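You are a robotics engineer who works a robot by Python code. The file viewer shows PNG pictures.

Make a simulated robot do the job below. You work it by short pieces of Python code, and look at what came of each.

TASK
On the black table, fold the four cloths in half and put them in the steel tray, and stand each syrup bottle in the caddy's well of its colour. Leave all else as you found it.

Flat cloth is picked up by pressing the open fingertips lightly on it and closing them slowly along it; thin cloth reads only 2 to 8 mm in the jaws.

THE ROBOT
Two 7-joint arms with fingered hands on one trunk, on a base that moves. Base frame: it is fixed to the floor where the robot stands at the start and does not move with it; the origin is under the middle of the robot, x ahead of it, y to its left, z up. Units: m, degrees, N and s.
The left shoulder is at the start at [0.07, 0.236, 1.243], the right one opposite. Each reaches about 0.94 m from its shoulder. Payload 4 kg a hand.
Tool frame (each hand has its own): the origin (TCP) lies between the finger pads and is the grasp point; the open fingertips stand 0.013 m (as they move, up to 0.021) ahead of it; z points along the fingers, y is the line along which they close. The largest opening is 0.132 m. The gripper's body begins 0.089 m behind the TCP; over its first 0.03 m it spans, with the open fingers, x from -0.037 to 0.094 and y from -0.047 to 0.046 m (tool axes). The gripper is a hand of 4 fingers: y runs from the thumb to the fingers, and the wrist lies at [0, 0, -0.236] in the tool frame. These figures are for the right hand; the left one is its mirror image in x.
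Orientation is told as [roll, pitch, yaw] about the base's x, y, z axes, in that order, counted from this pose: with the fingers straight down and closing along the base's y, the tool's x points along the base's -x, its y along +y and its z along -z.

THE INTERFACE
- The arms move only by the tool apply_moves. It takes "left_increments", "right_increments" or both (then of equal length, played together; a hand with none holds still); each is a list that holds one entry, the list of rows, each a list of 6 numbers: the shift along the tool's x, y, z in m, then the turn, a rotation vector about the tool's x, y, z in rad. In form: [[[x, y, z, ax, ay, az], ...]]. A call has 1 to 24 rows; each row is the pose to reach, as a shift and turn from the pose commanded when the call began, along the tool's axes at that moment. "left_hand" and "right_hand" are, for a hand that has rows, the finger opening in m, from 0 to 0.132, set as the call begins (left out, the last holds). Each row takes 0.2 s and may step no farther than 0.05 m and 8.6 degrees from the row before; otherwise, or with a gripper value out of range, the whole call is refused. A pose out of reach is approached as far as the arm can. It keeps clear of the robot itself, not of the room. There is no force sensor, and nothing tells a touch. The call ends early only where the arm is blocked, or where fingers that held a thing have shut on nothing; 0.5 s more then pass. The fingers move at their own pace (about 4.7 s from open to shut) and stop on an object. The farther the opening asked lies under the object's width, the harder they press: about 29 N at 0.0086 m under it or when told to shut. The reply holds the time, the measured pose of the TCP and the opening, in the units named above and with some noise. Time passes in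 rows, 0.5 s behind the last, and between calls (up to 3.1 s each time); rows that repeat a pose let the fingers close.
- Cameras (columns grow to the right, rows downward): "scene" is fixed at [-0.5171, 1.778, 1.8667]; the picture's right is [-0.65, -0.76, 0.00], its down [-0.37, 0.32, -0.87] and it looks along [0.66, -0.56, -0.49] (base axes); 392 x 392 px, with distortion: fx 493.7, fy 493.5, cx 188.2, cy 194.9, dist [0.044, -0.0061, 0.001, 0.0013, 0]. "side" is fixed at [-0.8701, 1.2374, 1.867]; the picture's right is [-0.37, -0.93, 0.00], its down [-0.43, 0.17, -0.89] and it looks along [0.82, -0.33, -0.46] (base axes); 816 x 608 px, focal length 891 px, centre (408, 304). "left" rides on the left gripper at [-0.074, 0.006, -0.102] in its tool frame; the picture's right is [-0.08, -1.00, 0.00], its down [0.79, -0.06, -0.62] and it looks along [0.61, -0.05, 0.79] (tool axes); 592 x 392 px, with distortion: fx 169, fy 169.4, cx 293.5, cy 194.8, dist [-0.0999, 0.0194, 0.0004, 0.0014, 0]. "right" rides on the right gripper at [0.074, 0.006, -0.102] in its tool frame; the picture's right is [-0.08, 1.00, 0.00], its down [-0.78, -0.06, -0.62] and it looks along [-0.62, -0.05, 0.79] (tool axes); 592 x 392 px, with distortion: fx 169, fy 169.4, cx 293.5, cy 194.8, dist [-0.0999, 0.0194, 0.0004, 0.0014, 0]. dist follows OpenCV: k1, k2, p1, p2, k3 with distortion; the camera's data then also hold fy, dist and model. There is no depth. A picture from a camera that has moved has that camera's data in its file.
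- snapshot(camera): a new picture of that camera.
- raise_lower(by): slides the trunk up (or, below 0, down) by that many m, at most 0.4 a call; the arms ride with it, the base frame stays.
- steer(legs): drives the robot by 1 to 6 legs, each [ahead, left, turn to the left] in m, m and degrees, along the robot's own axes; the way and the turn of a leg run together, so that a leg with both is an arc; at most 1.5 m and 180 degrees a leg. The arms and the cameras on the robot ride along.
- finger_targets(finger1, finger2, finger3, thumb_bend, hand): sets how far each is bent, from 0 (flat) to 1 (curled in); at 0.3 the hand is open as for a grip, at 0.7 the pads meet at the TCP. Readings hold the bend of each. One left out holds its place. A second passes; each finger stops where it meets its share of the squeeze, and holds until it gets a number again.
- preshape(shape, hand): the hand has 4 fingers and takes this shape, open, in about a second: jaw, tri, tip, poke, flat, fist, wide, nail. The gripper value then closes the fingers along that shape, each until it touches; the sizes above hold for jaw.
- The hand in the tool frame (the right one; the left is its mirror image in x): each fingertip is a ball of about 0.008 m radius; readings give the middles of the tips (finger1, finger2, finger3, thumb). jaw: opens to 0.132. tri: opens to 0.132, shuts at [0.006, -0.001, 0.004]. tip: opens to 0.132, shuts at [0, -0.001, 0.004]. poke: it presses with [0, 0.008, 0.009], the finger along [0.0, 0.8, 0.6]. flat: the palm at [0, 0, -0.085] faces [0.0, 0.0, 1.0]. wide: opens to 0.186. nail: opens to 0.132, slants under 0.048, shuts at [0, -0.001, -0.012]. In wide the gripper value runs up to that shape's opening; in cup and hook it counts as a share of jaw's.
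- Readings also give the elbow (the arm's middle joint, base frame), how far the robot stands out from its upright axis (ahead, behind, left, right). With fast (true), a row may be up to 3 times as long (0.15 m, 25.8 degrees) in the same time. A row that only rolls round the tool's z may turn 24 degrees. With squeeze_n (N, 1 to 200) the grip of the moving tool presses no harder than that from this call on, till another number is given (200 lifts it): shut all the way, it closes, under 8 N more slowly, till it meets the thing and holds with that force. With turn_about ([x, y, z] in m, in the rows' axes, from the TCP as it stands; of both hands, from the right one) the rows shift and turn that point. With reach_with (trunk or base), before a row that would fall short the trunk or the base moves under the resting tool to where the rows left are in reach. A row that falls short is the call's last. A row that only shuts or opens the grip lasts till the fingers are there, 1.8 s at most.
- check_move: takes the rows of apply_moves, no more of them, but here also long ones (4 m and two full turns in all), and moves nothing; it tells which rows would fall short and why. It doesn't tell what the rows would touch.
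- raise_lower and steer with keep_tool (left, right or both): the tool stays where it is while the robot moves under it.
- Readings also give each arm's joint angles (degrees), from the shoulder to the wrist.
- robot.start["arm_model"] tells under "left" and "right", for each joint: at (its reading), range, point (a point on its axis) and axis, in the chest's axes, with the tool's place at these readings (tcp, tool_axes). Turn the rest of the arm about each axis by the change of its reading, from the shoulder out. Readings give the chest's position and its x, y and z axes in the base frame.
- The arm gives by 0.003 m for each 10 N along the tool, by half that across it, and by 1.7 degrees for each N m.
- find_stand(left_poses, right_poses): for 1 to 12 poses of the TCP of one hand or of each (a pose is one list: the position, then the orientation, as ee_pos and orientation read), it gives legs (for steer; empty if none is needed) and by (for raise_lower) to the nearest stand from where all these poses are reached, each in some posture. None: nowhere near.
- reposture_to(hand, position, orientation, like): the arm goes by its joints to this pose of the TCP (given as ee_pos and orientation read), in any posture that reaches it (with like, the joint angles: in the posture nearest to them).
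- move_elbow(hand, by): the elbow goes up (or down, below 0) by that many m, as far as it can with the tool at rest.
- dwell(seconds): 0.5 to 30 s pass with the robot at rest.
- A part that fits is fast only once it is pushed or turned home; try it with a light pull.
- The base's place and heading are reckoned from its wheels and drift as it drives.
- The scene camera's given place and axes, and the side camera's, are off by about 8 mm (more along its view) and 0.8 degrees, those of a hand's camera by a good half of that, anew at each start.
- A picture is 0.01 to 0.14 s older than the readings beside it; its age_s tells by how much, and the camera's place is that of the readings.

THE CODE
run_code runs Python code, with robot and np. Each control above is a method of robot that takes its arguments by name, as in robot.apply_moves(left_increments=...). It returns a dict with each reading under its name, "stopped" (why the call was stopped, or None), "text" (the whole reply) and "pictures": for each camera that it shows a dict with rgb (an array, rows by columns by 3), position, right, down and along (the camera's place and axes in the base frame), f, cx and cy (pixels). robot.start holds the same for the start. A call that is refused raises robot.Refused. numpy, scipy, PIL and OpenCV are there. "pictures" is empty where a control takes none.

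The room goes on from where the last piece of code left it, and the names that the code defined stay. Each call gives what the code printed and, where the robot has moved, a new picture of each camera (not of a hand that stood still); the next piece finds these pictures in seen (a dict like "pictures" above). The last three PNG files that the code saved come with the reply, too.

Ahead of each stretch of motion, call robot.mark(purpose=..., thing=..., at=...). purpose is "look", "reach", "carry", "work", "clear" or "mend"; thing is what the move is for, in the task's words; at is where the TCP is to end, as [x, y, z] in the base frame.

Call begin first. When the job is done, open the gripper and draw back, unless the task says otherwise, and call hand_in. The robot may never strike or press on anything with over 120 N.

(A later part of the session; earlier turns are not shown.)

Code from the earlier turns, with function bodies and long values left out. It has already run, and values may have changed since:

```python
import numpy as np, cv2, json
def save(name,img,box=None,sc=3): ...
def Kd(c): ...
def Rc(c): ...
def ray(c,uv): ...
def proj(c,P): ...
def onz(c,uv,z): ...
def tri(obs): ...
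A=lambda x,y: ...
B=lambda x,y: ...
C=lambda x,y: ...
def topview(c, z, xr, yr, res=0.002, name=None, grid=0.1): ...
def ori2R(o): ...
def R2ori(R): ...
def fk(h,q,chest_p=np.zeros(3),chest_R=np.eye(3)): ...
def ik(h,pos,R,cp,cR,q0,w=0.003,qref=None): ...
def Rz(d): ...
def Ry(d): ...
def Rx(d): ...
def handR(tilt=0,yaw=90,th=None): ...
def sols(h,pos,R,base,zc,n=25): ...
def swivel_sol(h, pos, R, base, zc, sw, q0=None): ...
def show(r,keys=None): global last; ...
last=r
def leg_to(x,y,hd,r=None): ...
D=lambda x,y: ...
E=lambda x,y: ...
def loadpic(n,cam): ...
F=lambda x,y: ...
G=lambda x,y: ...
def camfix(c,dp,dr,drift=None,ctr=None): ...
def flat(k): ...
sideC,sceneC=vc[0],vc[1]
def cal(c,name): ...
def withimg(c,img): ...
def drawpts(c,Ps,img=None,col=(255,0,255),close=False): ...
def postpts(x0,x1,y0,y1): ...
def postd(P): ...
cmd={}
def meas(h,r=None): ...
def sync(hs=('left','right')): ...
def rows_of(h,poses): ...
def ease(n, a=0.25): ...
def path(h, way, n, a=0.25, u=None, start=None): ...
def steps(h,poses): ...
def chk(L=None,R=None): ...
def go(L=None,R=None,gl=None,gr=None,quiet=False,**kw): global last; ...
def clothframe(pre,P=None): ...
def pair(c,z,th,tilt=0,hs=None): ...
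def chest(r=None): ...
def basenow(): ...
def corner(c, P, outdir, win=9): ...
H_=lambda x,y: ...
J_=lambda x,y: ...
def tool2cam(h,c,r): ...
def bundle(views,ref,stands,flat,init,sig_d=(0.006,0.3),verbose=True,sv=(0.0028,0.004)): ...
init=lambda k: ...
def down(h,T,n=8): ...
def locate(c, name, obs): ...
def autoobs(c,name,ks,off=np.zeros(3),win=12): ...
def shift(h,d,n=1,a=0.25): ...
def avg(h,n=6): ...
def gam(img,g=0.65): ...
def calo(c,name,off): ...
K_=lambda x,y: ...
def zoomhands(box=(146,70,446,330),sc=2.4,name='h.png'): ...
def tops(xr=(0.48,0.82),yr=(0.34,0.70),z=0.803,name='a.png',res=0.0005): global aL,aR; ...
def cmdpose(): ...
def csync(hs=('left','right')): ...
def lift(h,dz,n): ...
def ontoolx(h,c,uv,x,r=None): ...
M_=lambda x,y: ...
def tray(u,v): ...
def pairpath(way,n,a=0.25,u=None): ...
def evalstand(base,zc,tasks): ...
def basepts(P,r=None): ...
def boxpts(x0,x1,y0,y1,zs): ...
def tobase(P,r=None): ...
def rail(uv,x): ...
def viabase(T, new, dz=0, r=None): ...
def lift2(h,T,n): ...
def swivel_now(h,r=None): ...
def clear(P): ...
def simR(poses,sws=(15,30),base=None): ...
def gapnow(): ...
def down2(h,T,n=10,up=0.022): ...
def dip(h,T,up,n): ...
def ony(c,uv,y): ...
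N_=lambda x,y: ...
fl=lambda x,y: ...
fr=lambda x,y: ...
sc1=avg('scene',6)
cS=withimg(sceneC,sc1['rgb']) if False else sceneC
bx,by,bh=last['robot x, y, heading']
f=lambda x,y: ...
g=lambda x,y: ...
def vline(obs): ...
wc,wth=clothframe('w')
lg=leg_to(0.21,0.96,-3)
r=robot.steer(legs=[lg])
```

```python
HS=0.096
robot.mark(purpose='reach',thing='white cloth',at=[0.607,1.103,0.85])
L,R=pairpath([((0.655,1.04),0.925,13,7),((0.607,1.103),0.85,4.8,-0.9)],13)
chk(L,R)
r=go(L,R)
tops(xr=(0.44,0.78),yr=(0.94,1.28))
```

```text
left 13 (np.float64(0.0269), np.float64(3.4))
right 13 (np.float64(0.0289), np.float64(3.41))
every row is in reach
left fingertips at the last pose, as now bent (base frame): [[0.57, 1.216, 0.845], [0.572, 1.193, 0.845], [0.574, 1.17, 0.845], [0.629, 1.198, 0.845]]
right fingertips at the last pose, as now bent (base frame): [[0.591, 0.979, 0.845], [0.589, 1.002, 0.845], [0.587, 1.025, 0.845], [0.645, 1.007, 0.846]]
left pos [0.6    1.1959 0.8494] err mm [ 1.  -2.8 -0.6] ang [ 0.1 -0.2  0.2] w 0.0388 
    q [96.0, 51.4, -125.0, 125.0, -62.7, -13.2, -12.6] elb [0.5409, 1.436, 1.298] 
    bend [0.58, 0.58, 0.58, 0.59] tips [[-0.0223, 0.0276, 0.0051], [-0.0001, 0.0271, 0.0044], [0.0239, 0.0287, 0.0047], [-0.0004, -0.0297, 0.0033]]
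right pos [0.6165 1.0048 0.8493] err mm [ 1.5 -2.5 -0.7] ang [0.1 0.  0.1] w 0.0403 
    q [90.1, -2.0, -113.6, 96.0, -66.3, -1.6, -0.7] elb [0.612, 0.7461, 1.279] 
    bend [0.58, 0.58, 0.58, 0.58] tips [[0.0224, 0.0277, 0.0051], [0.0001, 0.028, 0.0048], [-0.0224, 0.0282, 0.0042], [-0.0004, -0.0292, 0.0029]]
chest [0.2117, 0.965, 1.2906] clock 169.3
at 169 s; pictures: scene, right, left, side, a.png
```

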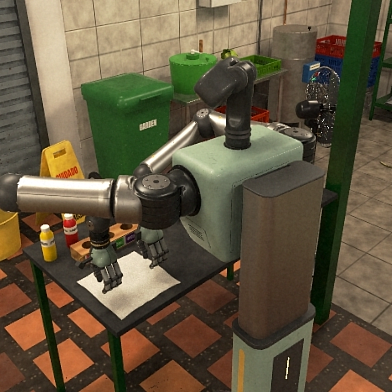

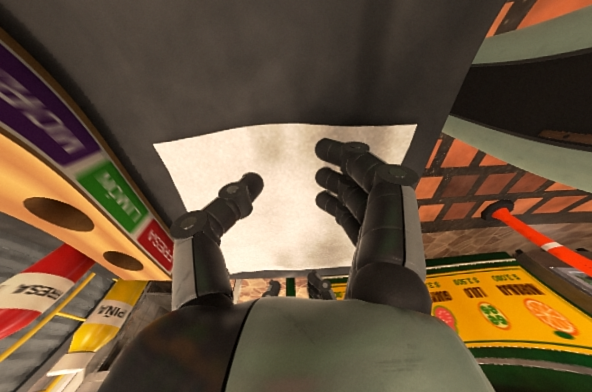

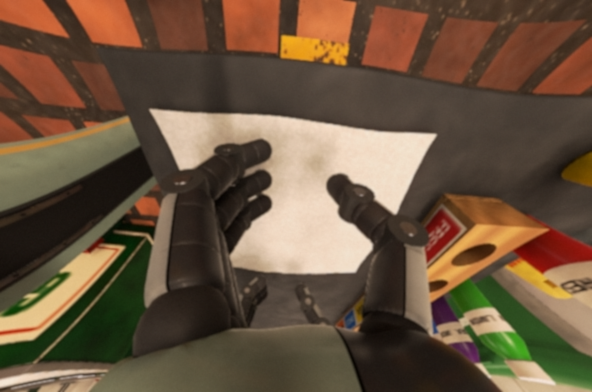

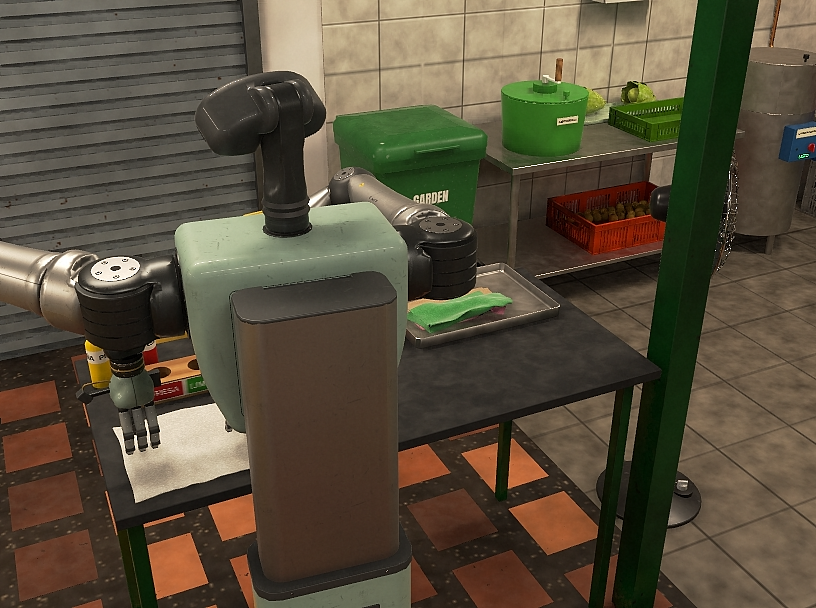

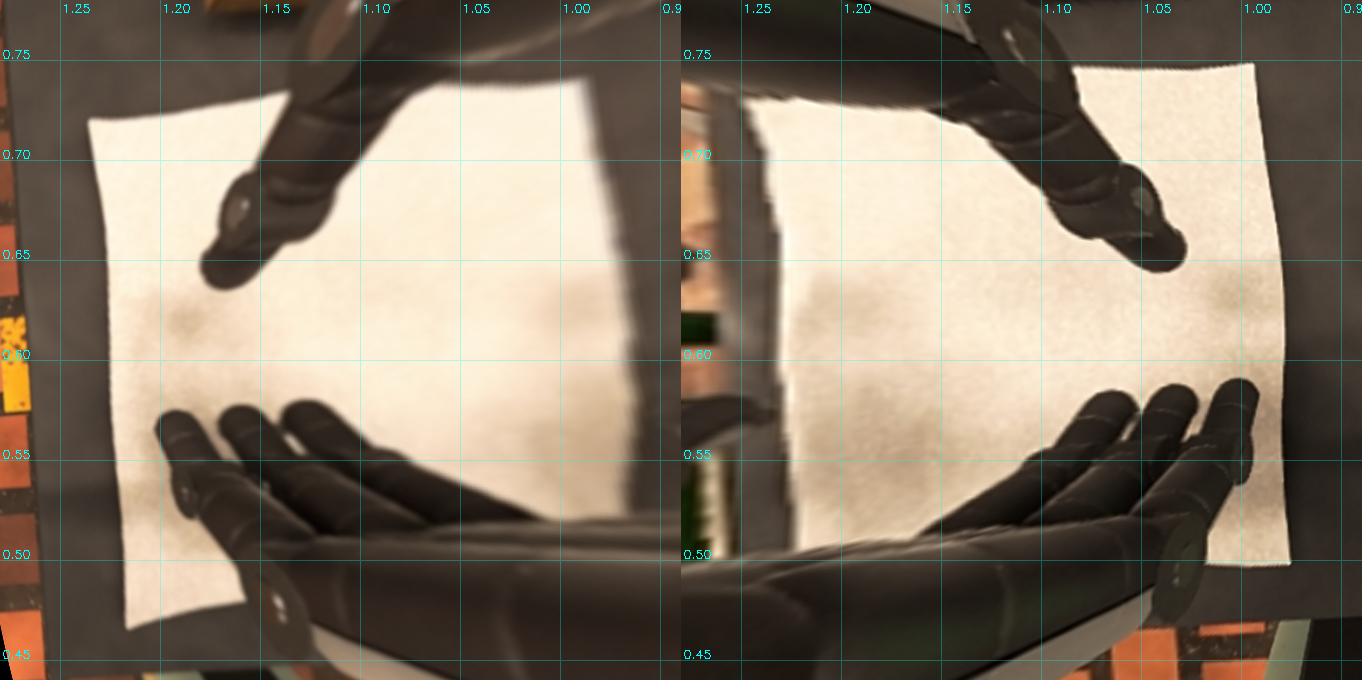

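```python
robot.mark(purpose='reach',thing='white cloth',at=[0.608,1.104,0.81])
TL=(np.array([0.596,1.200,0.8095]),Rx(0.7)@handR(-1.1,90,4.8));TR=(np.array([0.621,1.0075,0.8095]),Rx(-0.7)@handR(-1.0,90,4.8))
r=go(path('left',[TL],5,a=0.35),path('right',[TR],5,a=0.35))
zoomhands()
```

```text
left pos [0.5969 1.1974 0.8129] err mm [ 0.9 -2.6  3.4] ang [-0.2 -0.2  0.2] w 0.0401 
    q [90.6, 49.7, -126.0, 120.7, -59.0, -16.2, -15.5] elb [0.5479, 1.4291, 1.2762] 
    bend [0.58, 0.58, 0.58, 0.58] tips [[-0.0223, 0.0276, 0.0051], [-0.0001, 0.0271, 0.0044], [0.0239, 0.0287, 0.0047], [0.0001, -0.0299, 0.003]]
right pos [0.6227 1.0049 0.813 ] err mm [ 1.7 -2.6  3.5] ang [ 0.2 -0.2  0. ] w 0.0407 
    q [86.4, -3.8, -116.7, 90.2, -64.1, -3.0, -4.0] elb [0.609, 0.756, 1.255] 
    bend [0.58, 0.58, 0.58, 0.58] tips [[0.0224, 0.0277, 0.0051], [0.0001, 0.028, 0.0048], [-0.0224, 0.0282, 0.0042], [-0.0004, -0.0292, 0.0029]]
chest [0.2094, 0.9644, 1.291] clock 170.8
at 171 s; pictures: scene, right, left, side, h.png
```

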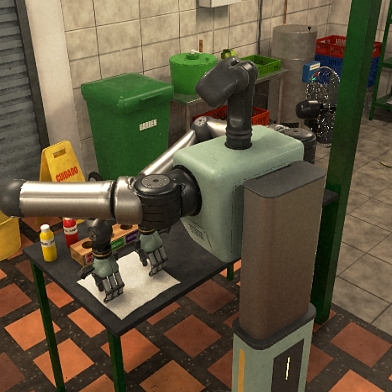

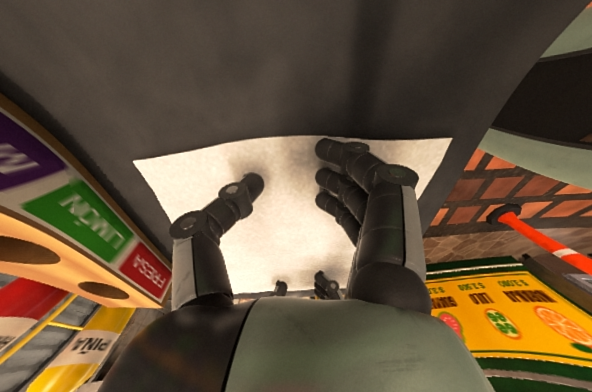

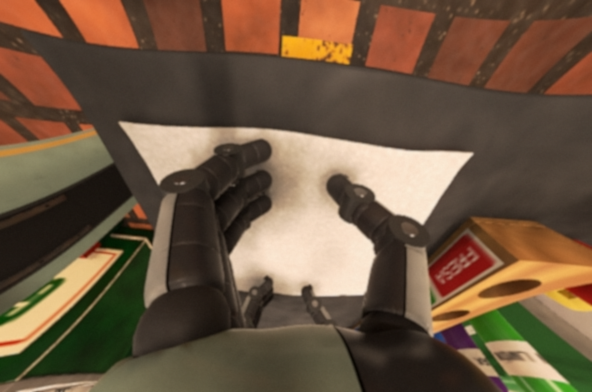

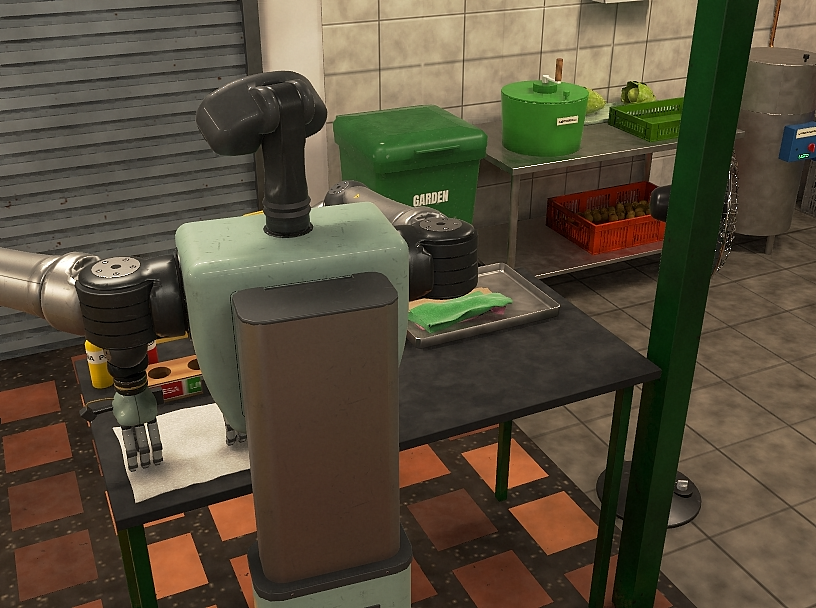

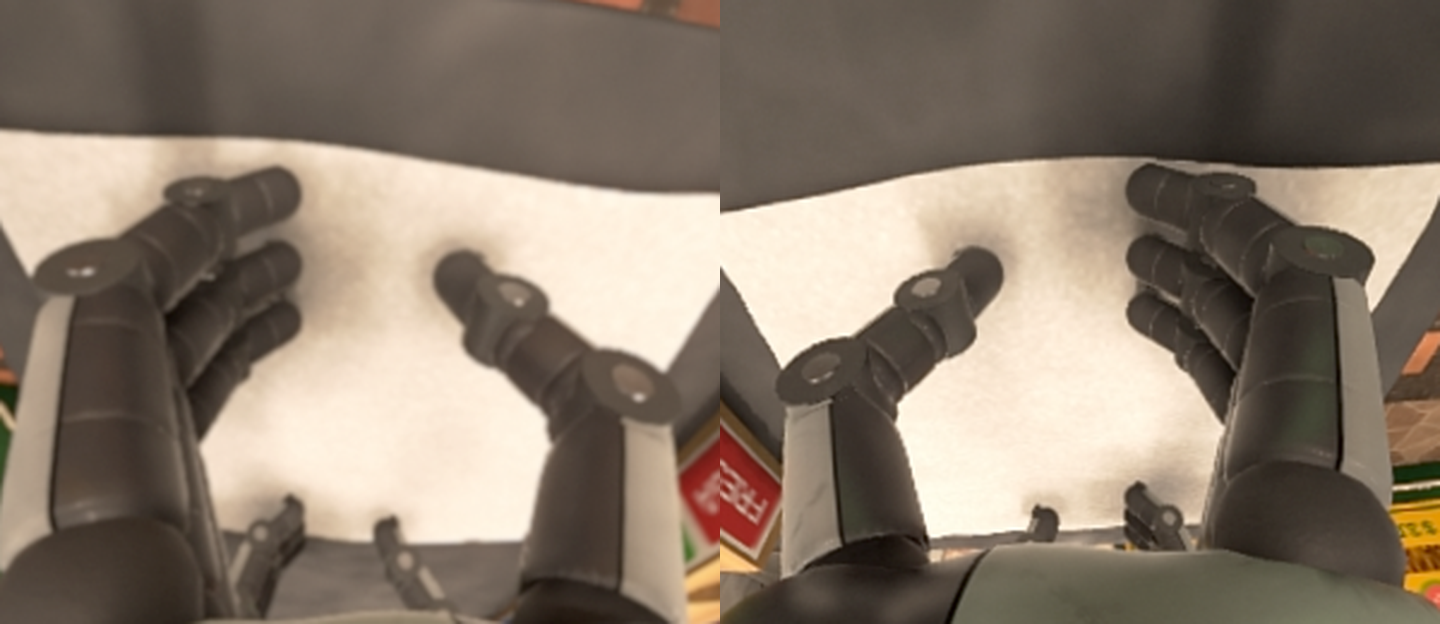

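```python
r=go([cmd['left']]*3,[cmd['right']]*3,0.024,0.024)
for i in range(3): robot.snapshot(camera='left')
zoomhands()
tops(xr=(0.44,0.78),yr=(0.94,1.28))
```

```text
STOPPED stopped in row 3 (left hand): the held thing left the tool; the commanded pose is now the measured one
left pos [0.6008 1.1968 0.8128] err mm [ 4.8 -3.2  3.3] ang [ 0.  -0.2  0.1] w 0.0249 
    q [90.8, 49.3, -125.8, 120.4, -59.3, -16.1, -15.4] elb [0.55, 1.427, 1.276] 
    bend [0.63, 0.62, 0.63, 0.63] tips [[-0.0233, 0.0198, 0.0052], [-0.0002, 0.0211, 0.0054], [0.0234, 0.0198, 0.0052], [0.0001, -0.0209, 0.003]]
right pos [0.622  1.0051 0.8119] err mm [ 1.  -2.4  2.4] ang [0.2 0.4 0.2] w 0.0118 
    q [86.3, -3.8, -116.6, 90.1, -64.1, -2.7, -4.3] elb [0.6089, 0.7561, 1.254] 
    bend [0.69, 0.68, 0.69, 0.67] tips [[0.0227, 0.0104, 0.0036], [0.0001, 0.0117, 0.0041], [-0.0225, 0.0093, 0.0039], [0.0003, -0.0099, 0.0002]]
chest [0.211, 0.9649, 1.2906] clock 172.7
at 173 s; pictures: scene, right, left, side, h.png, a.png
```

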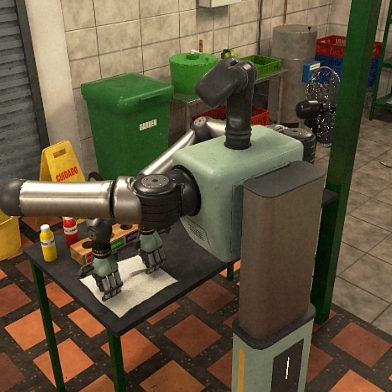

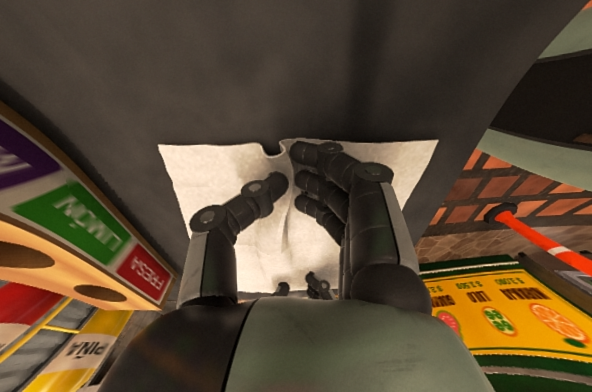

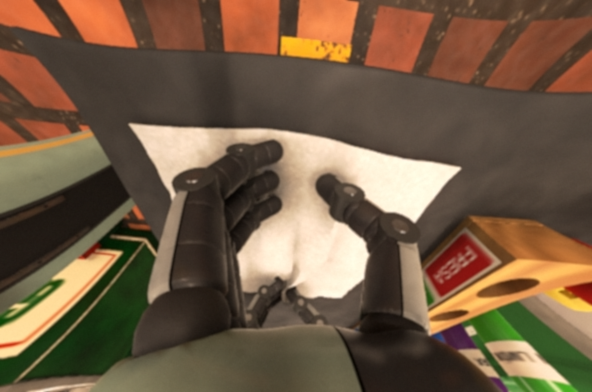

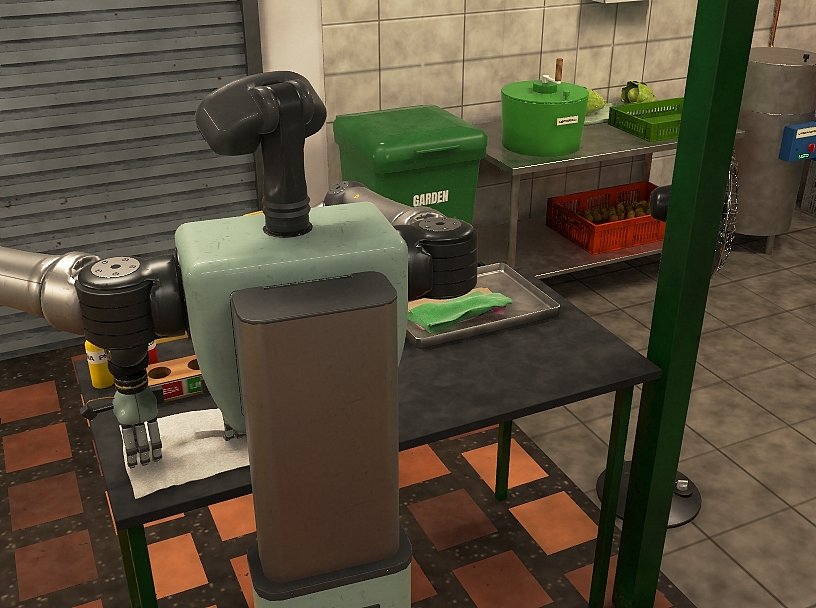

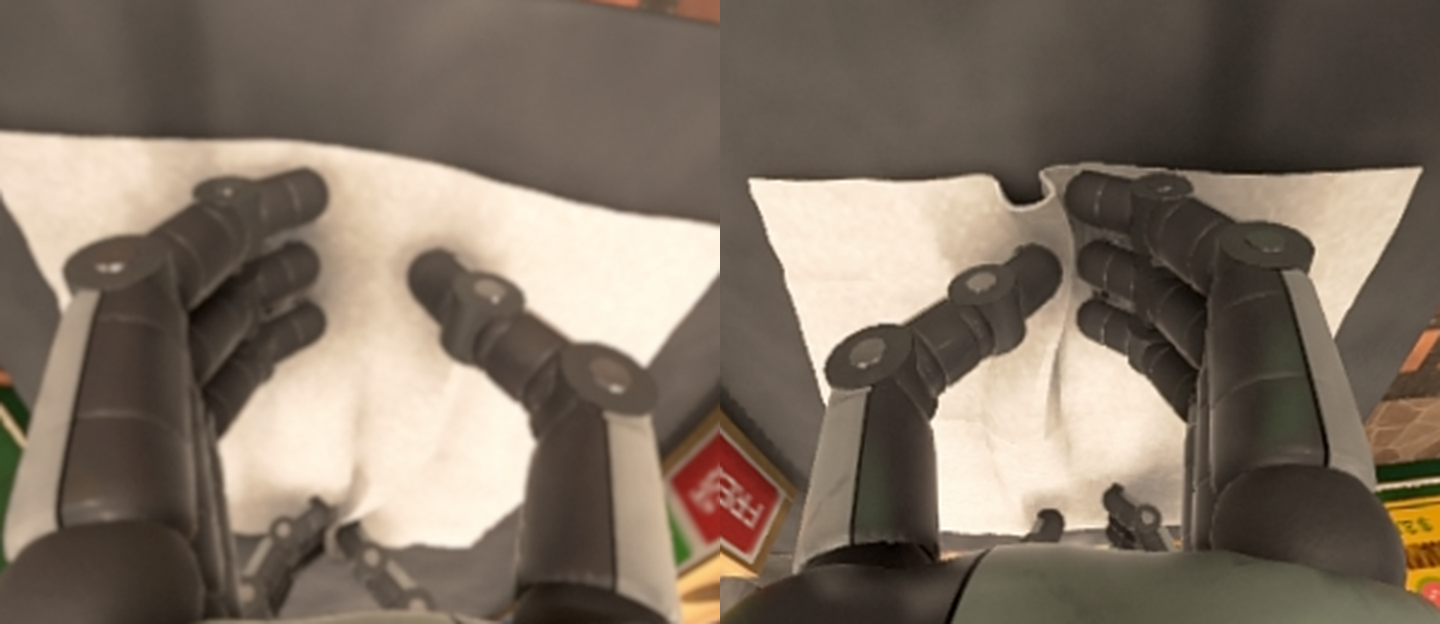

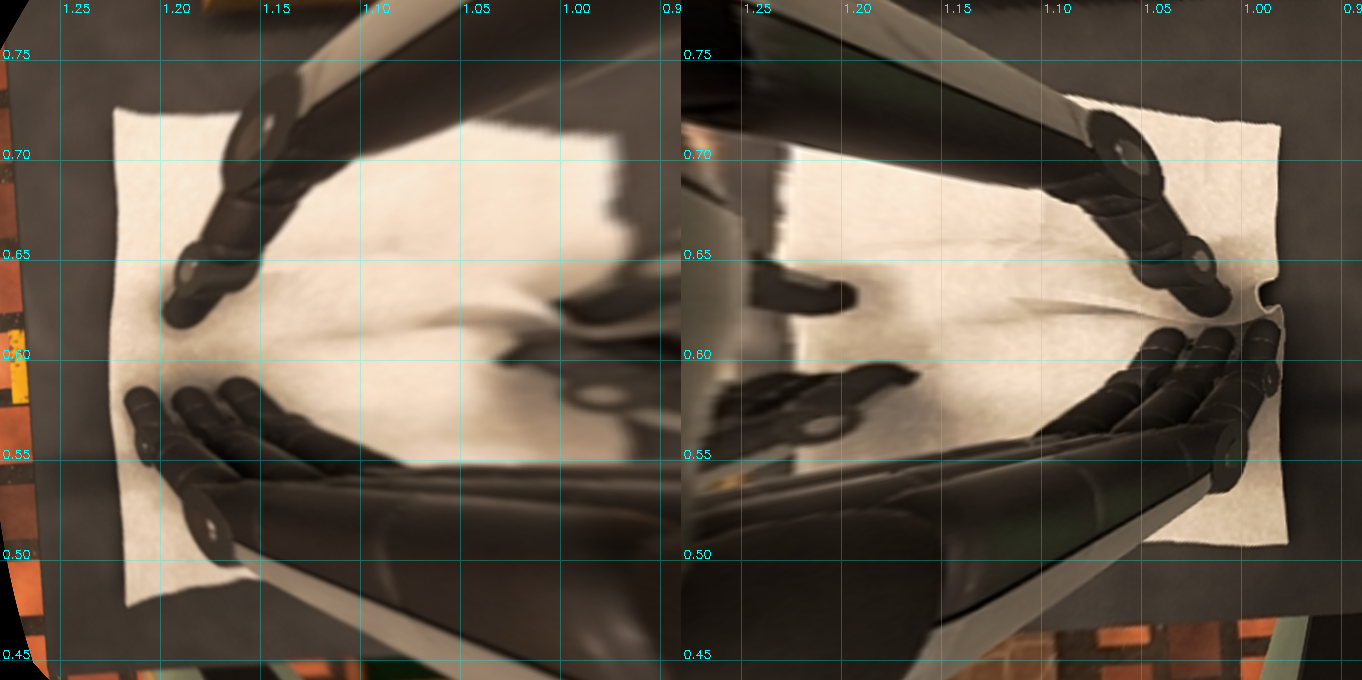

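```python
z0=[[[0,0,0,0,0,0]]]
r=robot.check_move(left_increments=z0,right_increments=z0)
print(r['text'])
```

```text
every row is in reach
left fingertips at the last pose, as now bent (base frame): [[0.576, 1.218, 0.806], [0.577, 1.195, 0.806], [0.581, 1.172, 0.806], [0.62, 1.199, 0.807]]
right fingertips at the last pose, as now bent (base frame): [[0.614, 0.981, 0.807], [0.61, 1.004, 0.807], [0.61, 1.027, 0.806], [0.631, 1.006, 0.809]]
at 173 s; pictures: scene, side
```

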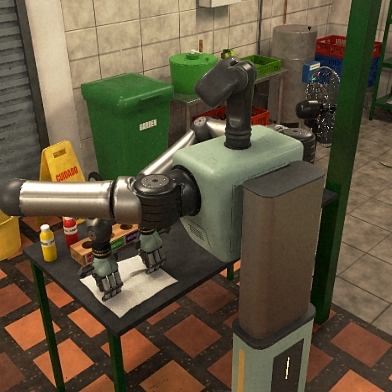

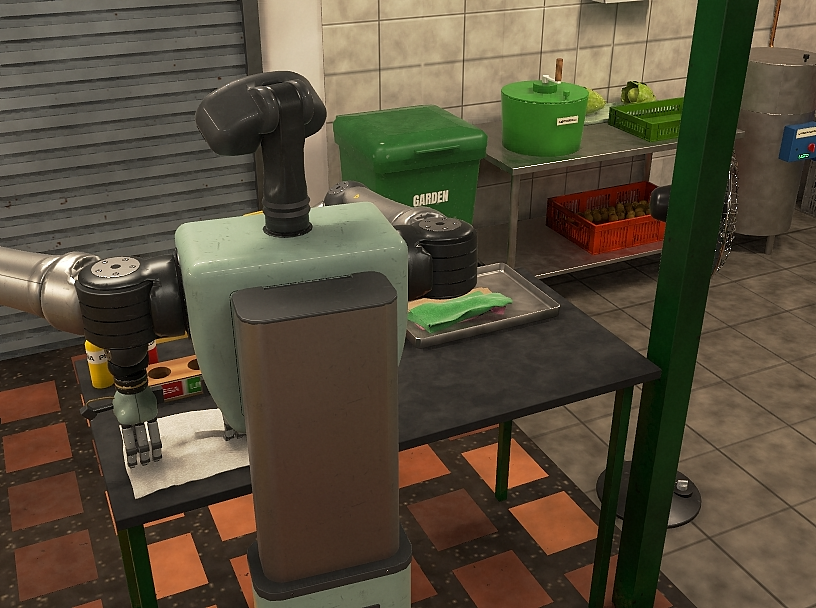

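```python
cmd['left']=(np.array([0.5985,1.197,0.8108]),meas('left')[1]);cmd['right']=(np.array([0.6205,1.005,0.8103]),meas('right')[1])
robot.mark(purpose='reach',thing='white cloth',at=[0.608,1.104,0.81])
TL=(np.array([0.5995,1.197,0.808]),Rx(0.6)@handR(-1.7,90,4.8));TR=(np.array([0.621,1.005,0.8115]),Rx(-0.3)@handR(-0.8,90,4.8))
r=go([TL]*3,[TR]*3,None,0.0,squeeze_n=7)
zoomhands()
```

```text
left pos [0.6005 1.1967 0.8132] err mm [ 1.  -0.3  5.2] ang [-0.1 -0.3  0.1] w 0.0238 
    q [90.7, 49.3, -125.7, 119.9, -59.3, -15.1, -15.9] elb [0.549, 1.4267, 1.2759] 
    bend [0.62, 0.61, 0.62, 0.63] tips [[-0.023, 0.0213, 0.0067], [0.0001, 0.0219, 0.0068], [0.0238, 0.0212, 0.0063], [0.0003, -0.0199, 0.0041]]
right pos [0.6222 1.0051 0.8124] err mm [1.2 0.1 0.9] ang [-0.2 -0.1  0.2] w 0.0068 
    q [86.3, -3.8, -116.7, 90.3, -64.1, -3.2, -4.0] elb [0.609, 0.756, 1.255] 
    bend [0.7, 0.69, 0.71, 0.69] tips [[0.0231, 0.0072, 0.0037], [0.0001, 0.0112, 0.0043], [-0.0236, 0.0072, 0.0039], [-0.0002, -0.0077, 0.0006]]
chest [0.2098, 0.9645, 1.2906] clock 173.9
at 174 s; pictures: scene, right, side, h.png
```

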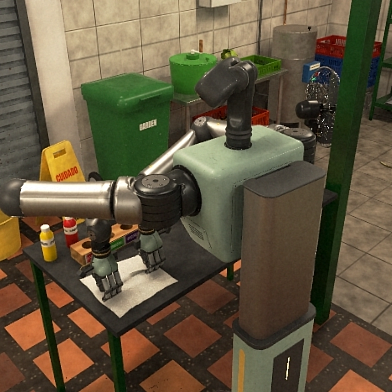

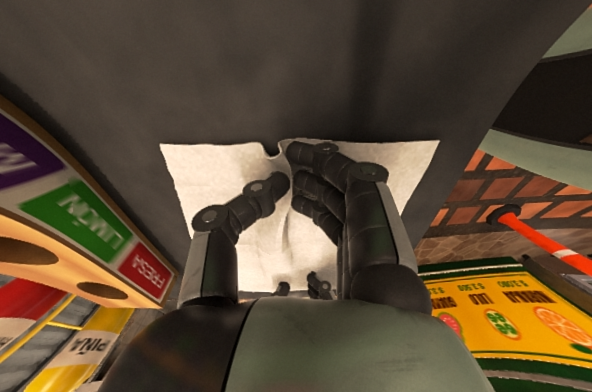

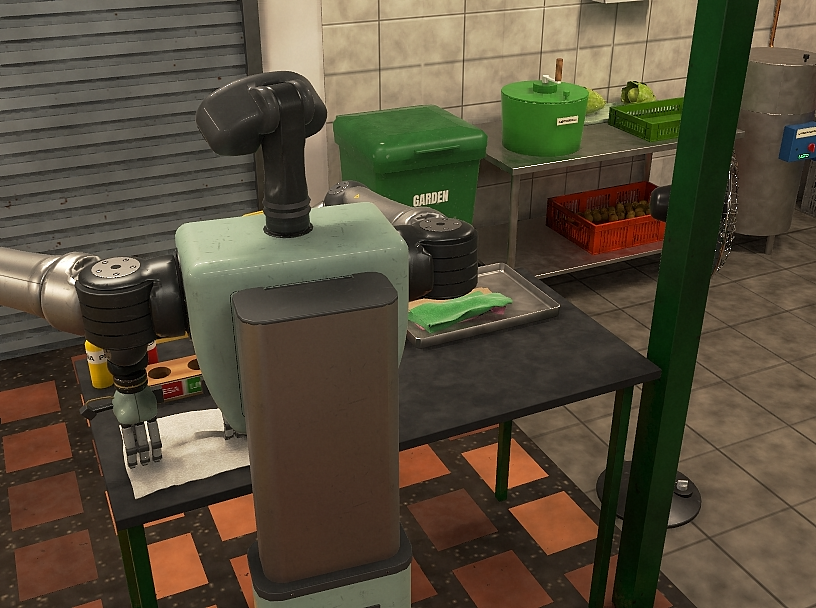

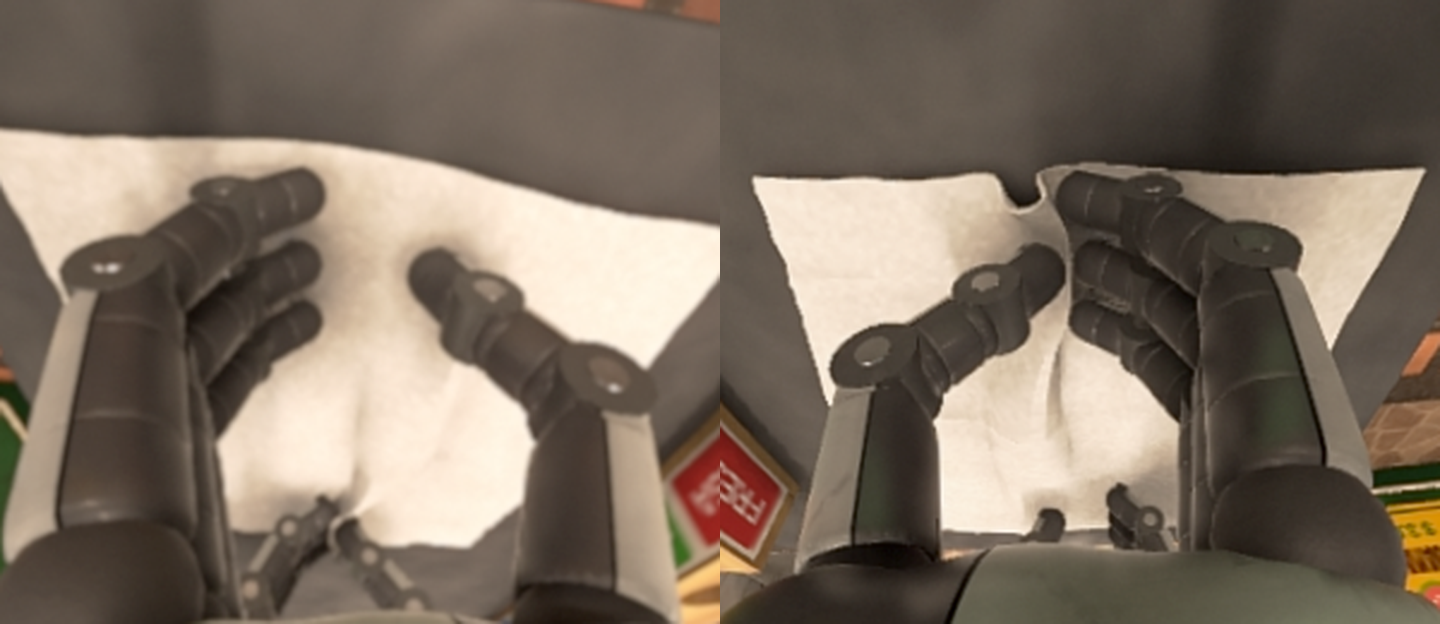

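```python
r=go([cmd['left']]*3,None,0.012,squeeze_n=16)
for i in range(4): robot.snapshot(camera='left')
zoomhands()
tops(xr=(0.44,0.78),yr=(0.94,1.28))
```

```text
STOPPED stopped in row 3 (left hand): the held thing left the tool; the commanded pose is now the measured one
left pos [0.5982 1.1963 0.8135] err mm [-1.3 -0.7  5.5] ang [-0.6  0.5 -0.4] w 0.0123 
    q [90.8, 49.7, -125.6, 120.0, -59.3, -14.3, -16.6] elb [0.548, 1.4289, 1.2759] 
    bend [0.66, 0.66, 0.67, 0.66] tips [[-0.0236, 0.0149, 0.0057], [-0.0002, 0.0145, 0.0056], [0.0231, 0.013, 0.0058], [0.0003, -0.0157, 0.0029]]
chest [0.211, 0.9649, 1.2905] clock 176.0
at 176 s; pictures: scene, left, side, h.png, a.png
```

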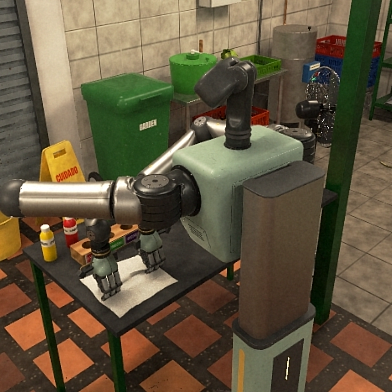

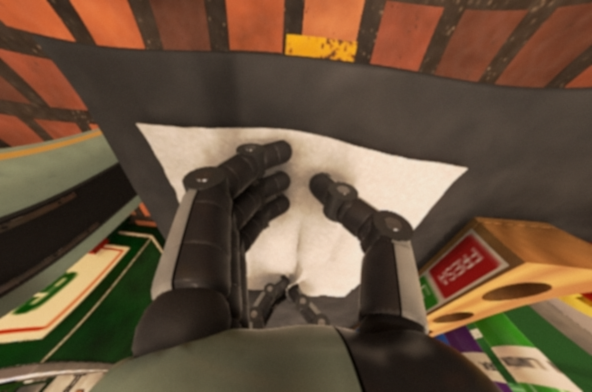

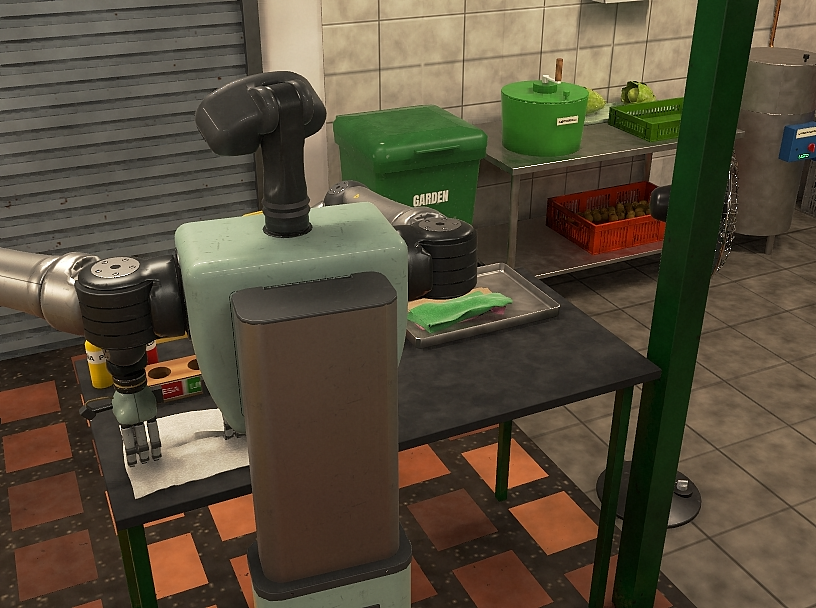

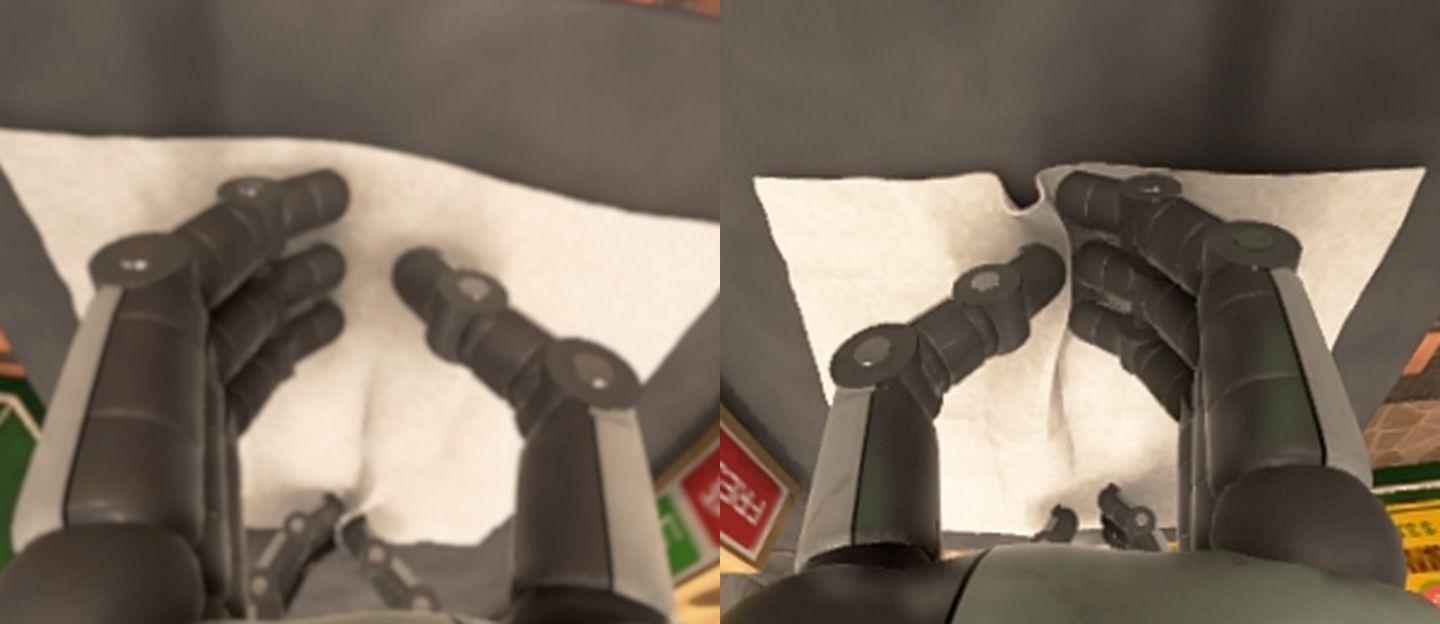

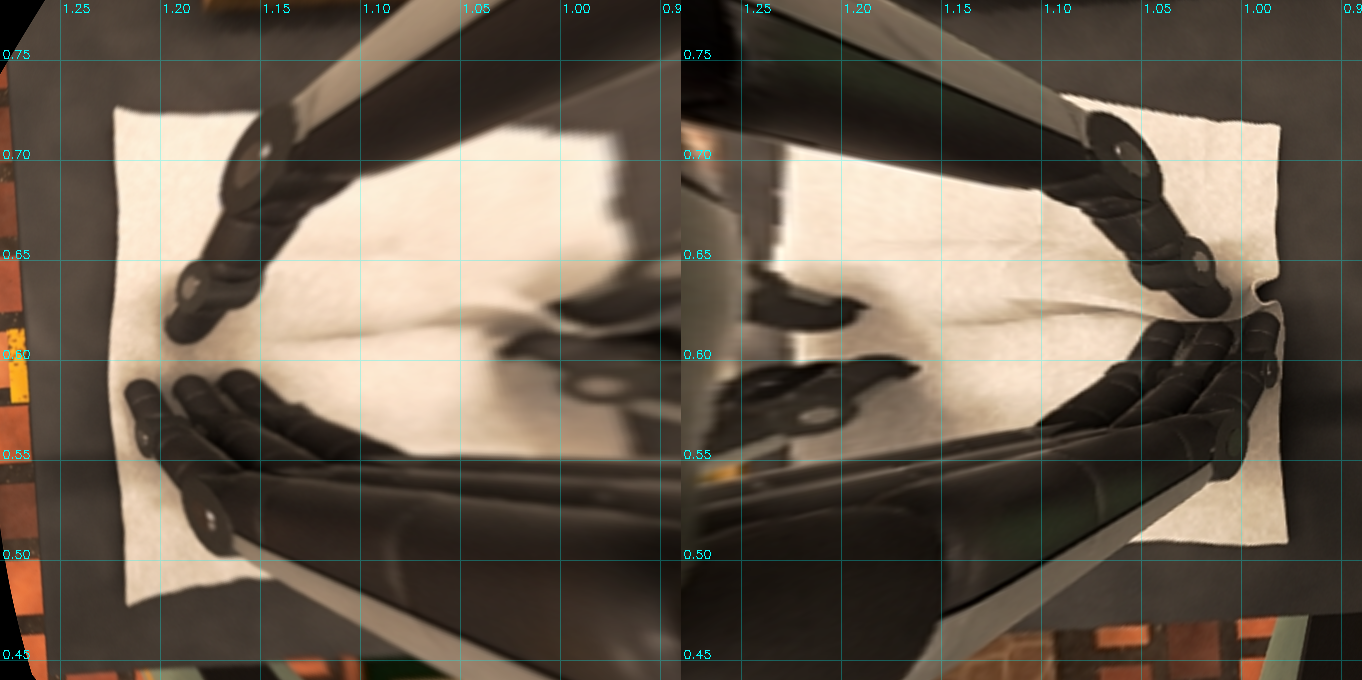

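```python
import re
def resync(hs=('left','right')):
    kw={h+'_increments':[[[0,0,0,0,0,0]]] for h in hs}
    t=robot.check_move(**kw)['text']
    for h in hs:
        tips=np.array(eval(re.search(h+r' fingertips at the last pose[^:]*: (\[\[.*\]\])',t).group(1)))
        R=meas(h)[1];p=(tips-np.array(last[h+'_fingertips'])@R.T).mean(0)
        print(h,'commanded ~',p.round(4),'was',cmd[h][0].round(4));cmd[h]=(p,R)
resync()
robot.mark(purpose='mend',thing='white cloth',at=[0.6,1.197,0.83])
TL=(np.array([0.5995,1.197,0.832]),Rx(0.5)@handR(-1.1,90,4.8));TR=(np.array([0.621,1.005,0.834]),handR(0,90,4.8))
r=go(path('left',[TL],3)+[TL],path('right',[TR],4),0.048,None,squeeze_n=7)
for i in range(4): robot.snapshot(camera='left')
zoomhands()
tops(xr=(0.44,0.78),yr=(0.94,1.28))
```

```text
left commanded ~ [0.5986 1.1964 0.8122] was [0.5995 1.197  0.808 ]
right commanded ~ [0.623  1.0048 0.8118] was [0.621  1.005  0.8115]
left pos [0.5995 1.1975 0.8323] err mm [0.  0.5 0.3] ang [ 0.3 -0.1  0.2] w 0.0467 
    q [93.0, 50.5, -124.7, 122.9, -62.0, -14.8, -13.6] elb [0.545, 1.4321, 1.2859] 
    bend [0.56, 0.56, 0.55, 0.56] tips [[-0.0235, 0.0318, 0.0048], [0.0003, 0.0324, 0.0045], [0.0231, 0.0313, 0.0049], [-0.0002, -0.0338, 0.0042]]
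right pos [0.6211 1.0048 0.8344] err mm [ 0.1 -0.2  0.4] ang [-0.   0.2  0.1] w 0.0034 
    q [88.4, -2.3, -114.7, 94.2, -65.5, -3.3, -2.0] elb [0.6112, 0.7481, 1.2681] 
    bend [0.71, 0.69, 0.71, 0.71] tips [[0.0233, 0.006, 0.004], [0.0006, 0.0111, 0.0048], [-0.0232, 0.0059, 0.0035], [-0.0001, -0.008, 0.0016]]
chest [0.2117, 0.965, 1.2907] clock 177.3
at 177 s; pictures: scene, right, left, side, h.png, a.png
```

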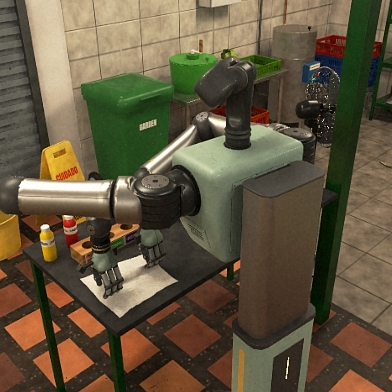

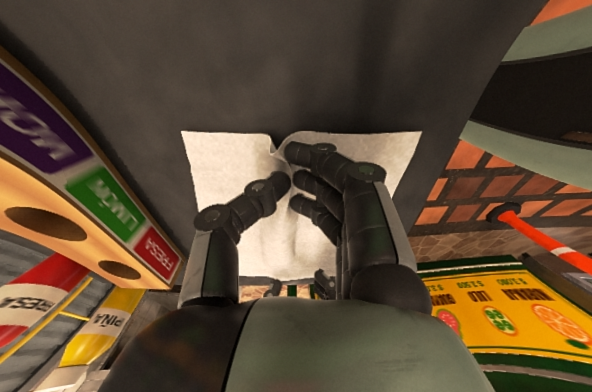

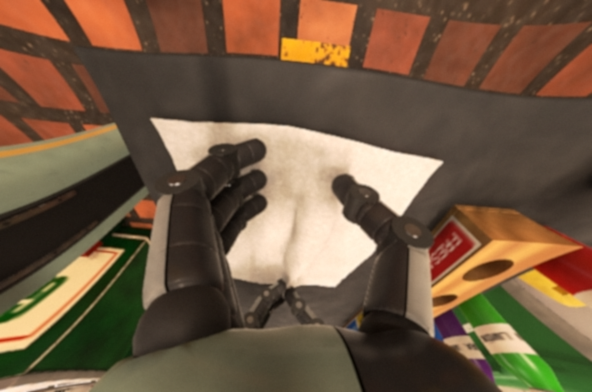

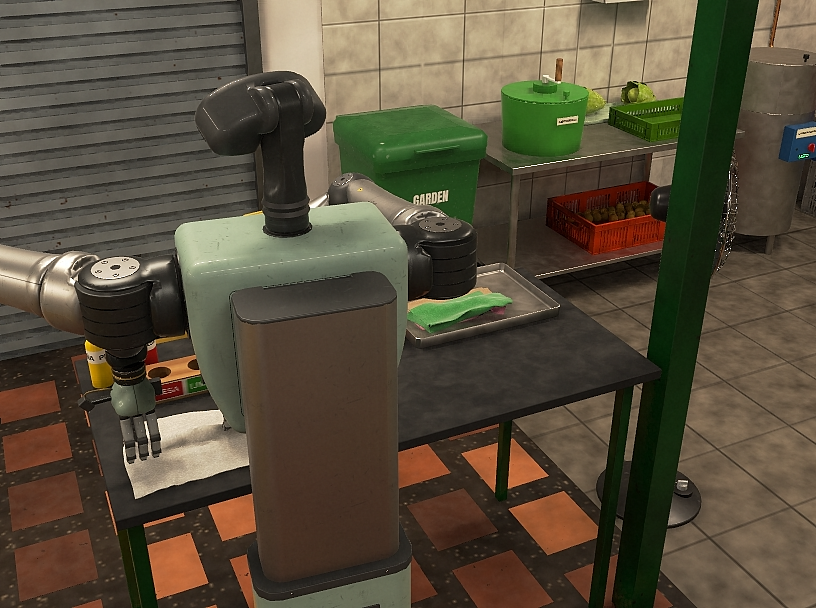

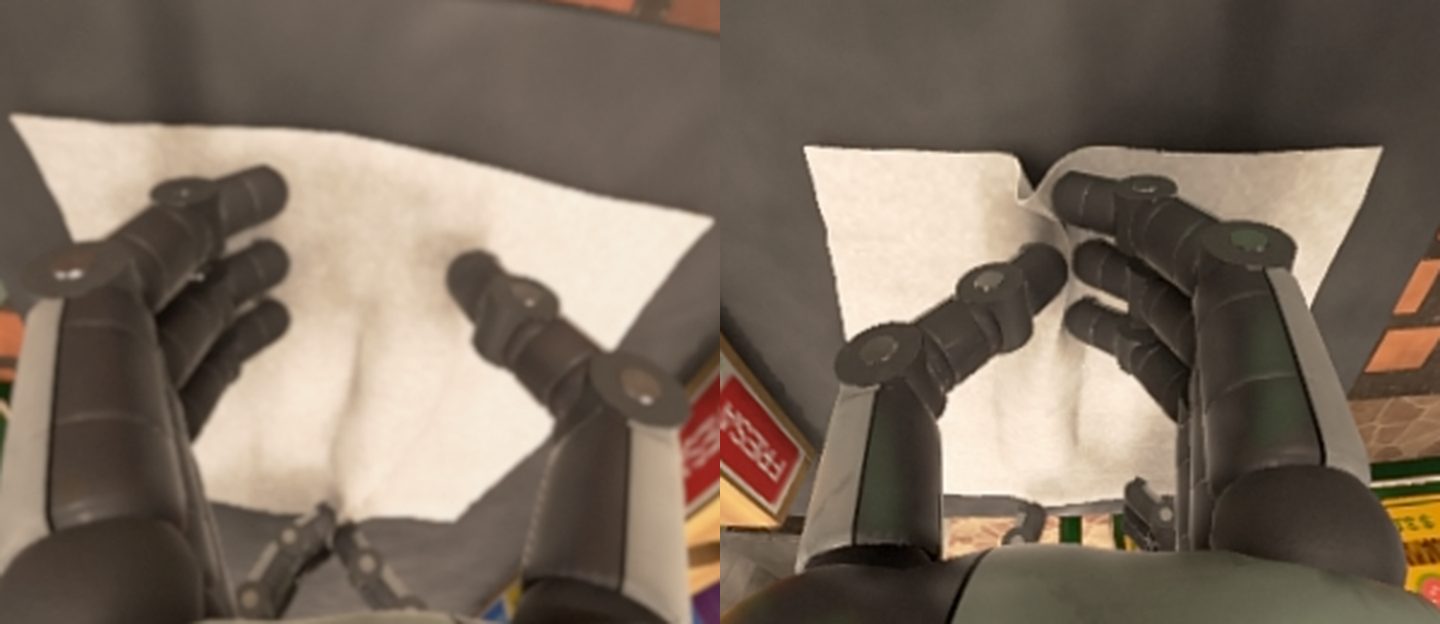

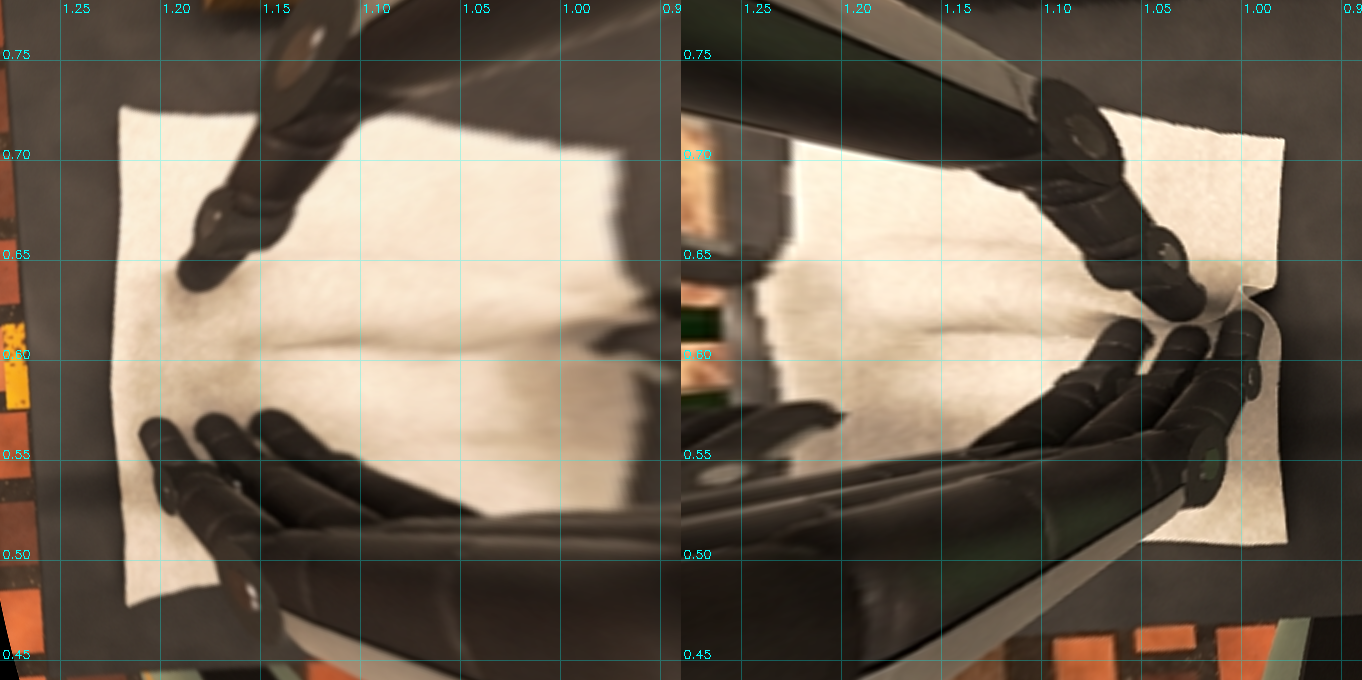

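```python
robot.mark(purpose='reach',thing='white cloth',at=[0.603,1.191,0.81])
TL=(np.array([0.603,1.191,0.8092]),Rx(0.5)@handR(-1.0,90,4.8));TR=(np.array([0.620,1.006,0.85]),handR(0,90,4.8))
L=path('left',[(TL[0]+[0,0,0.018],TL[1]),TL],5,u=np.array([0,0.5,1]));R=path('right',[TR],3)+[TR]*2
r=go(L,R)
zoomhands()
tops(xr=(0.44,0.78),yr=(0.94,1.28))
```

```text
left pos [0.6032 1.1911 0.8127] err mm [0.2 0.1 3.5] ang [ 0.3 -0.2 -0. ] w 0.0475 
    q [90.0, 48.4, -124.7, 119.8, -59.9, -16.1, -14.9] elb [0.5531, 1.423, 1.2731] 
    bend [0.56, 0.56, 0.56, 0.56] tips [[-0.0235, 0.0318, 0.0048], [0.0003, 0.0324, 0.0045], [0.0231, 0.0313, 0.0049], [-0.0002, -0.0338, 0.0042]]
right pos [0.6192 1.0064 0.8507] err mm [-0.8  0.4  0.7] ang [-0.   0.2  0.1] w 0.0002 
    q [89.9, -2.1, -113.2, 95.6, -66.9, -2.3, -0.9] elb [0.6119, 0.7458, 1.2779] 
    bend [0.72, 0.68, 0.72, 0.71] tips [[0.0228, 0.0039, 0.0037], [-0.0003, 0.0096, 0.0058], [-0.023, 0.0044, 0.0045], [-0.0008, -0.0087, 0.0032]]
chest [0.2106, 0.9648, 1.2909] clock 178.7
at 179 s; pictures: scene, right, left, side, h.png, a.png
```

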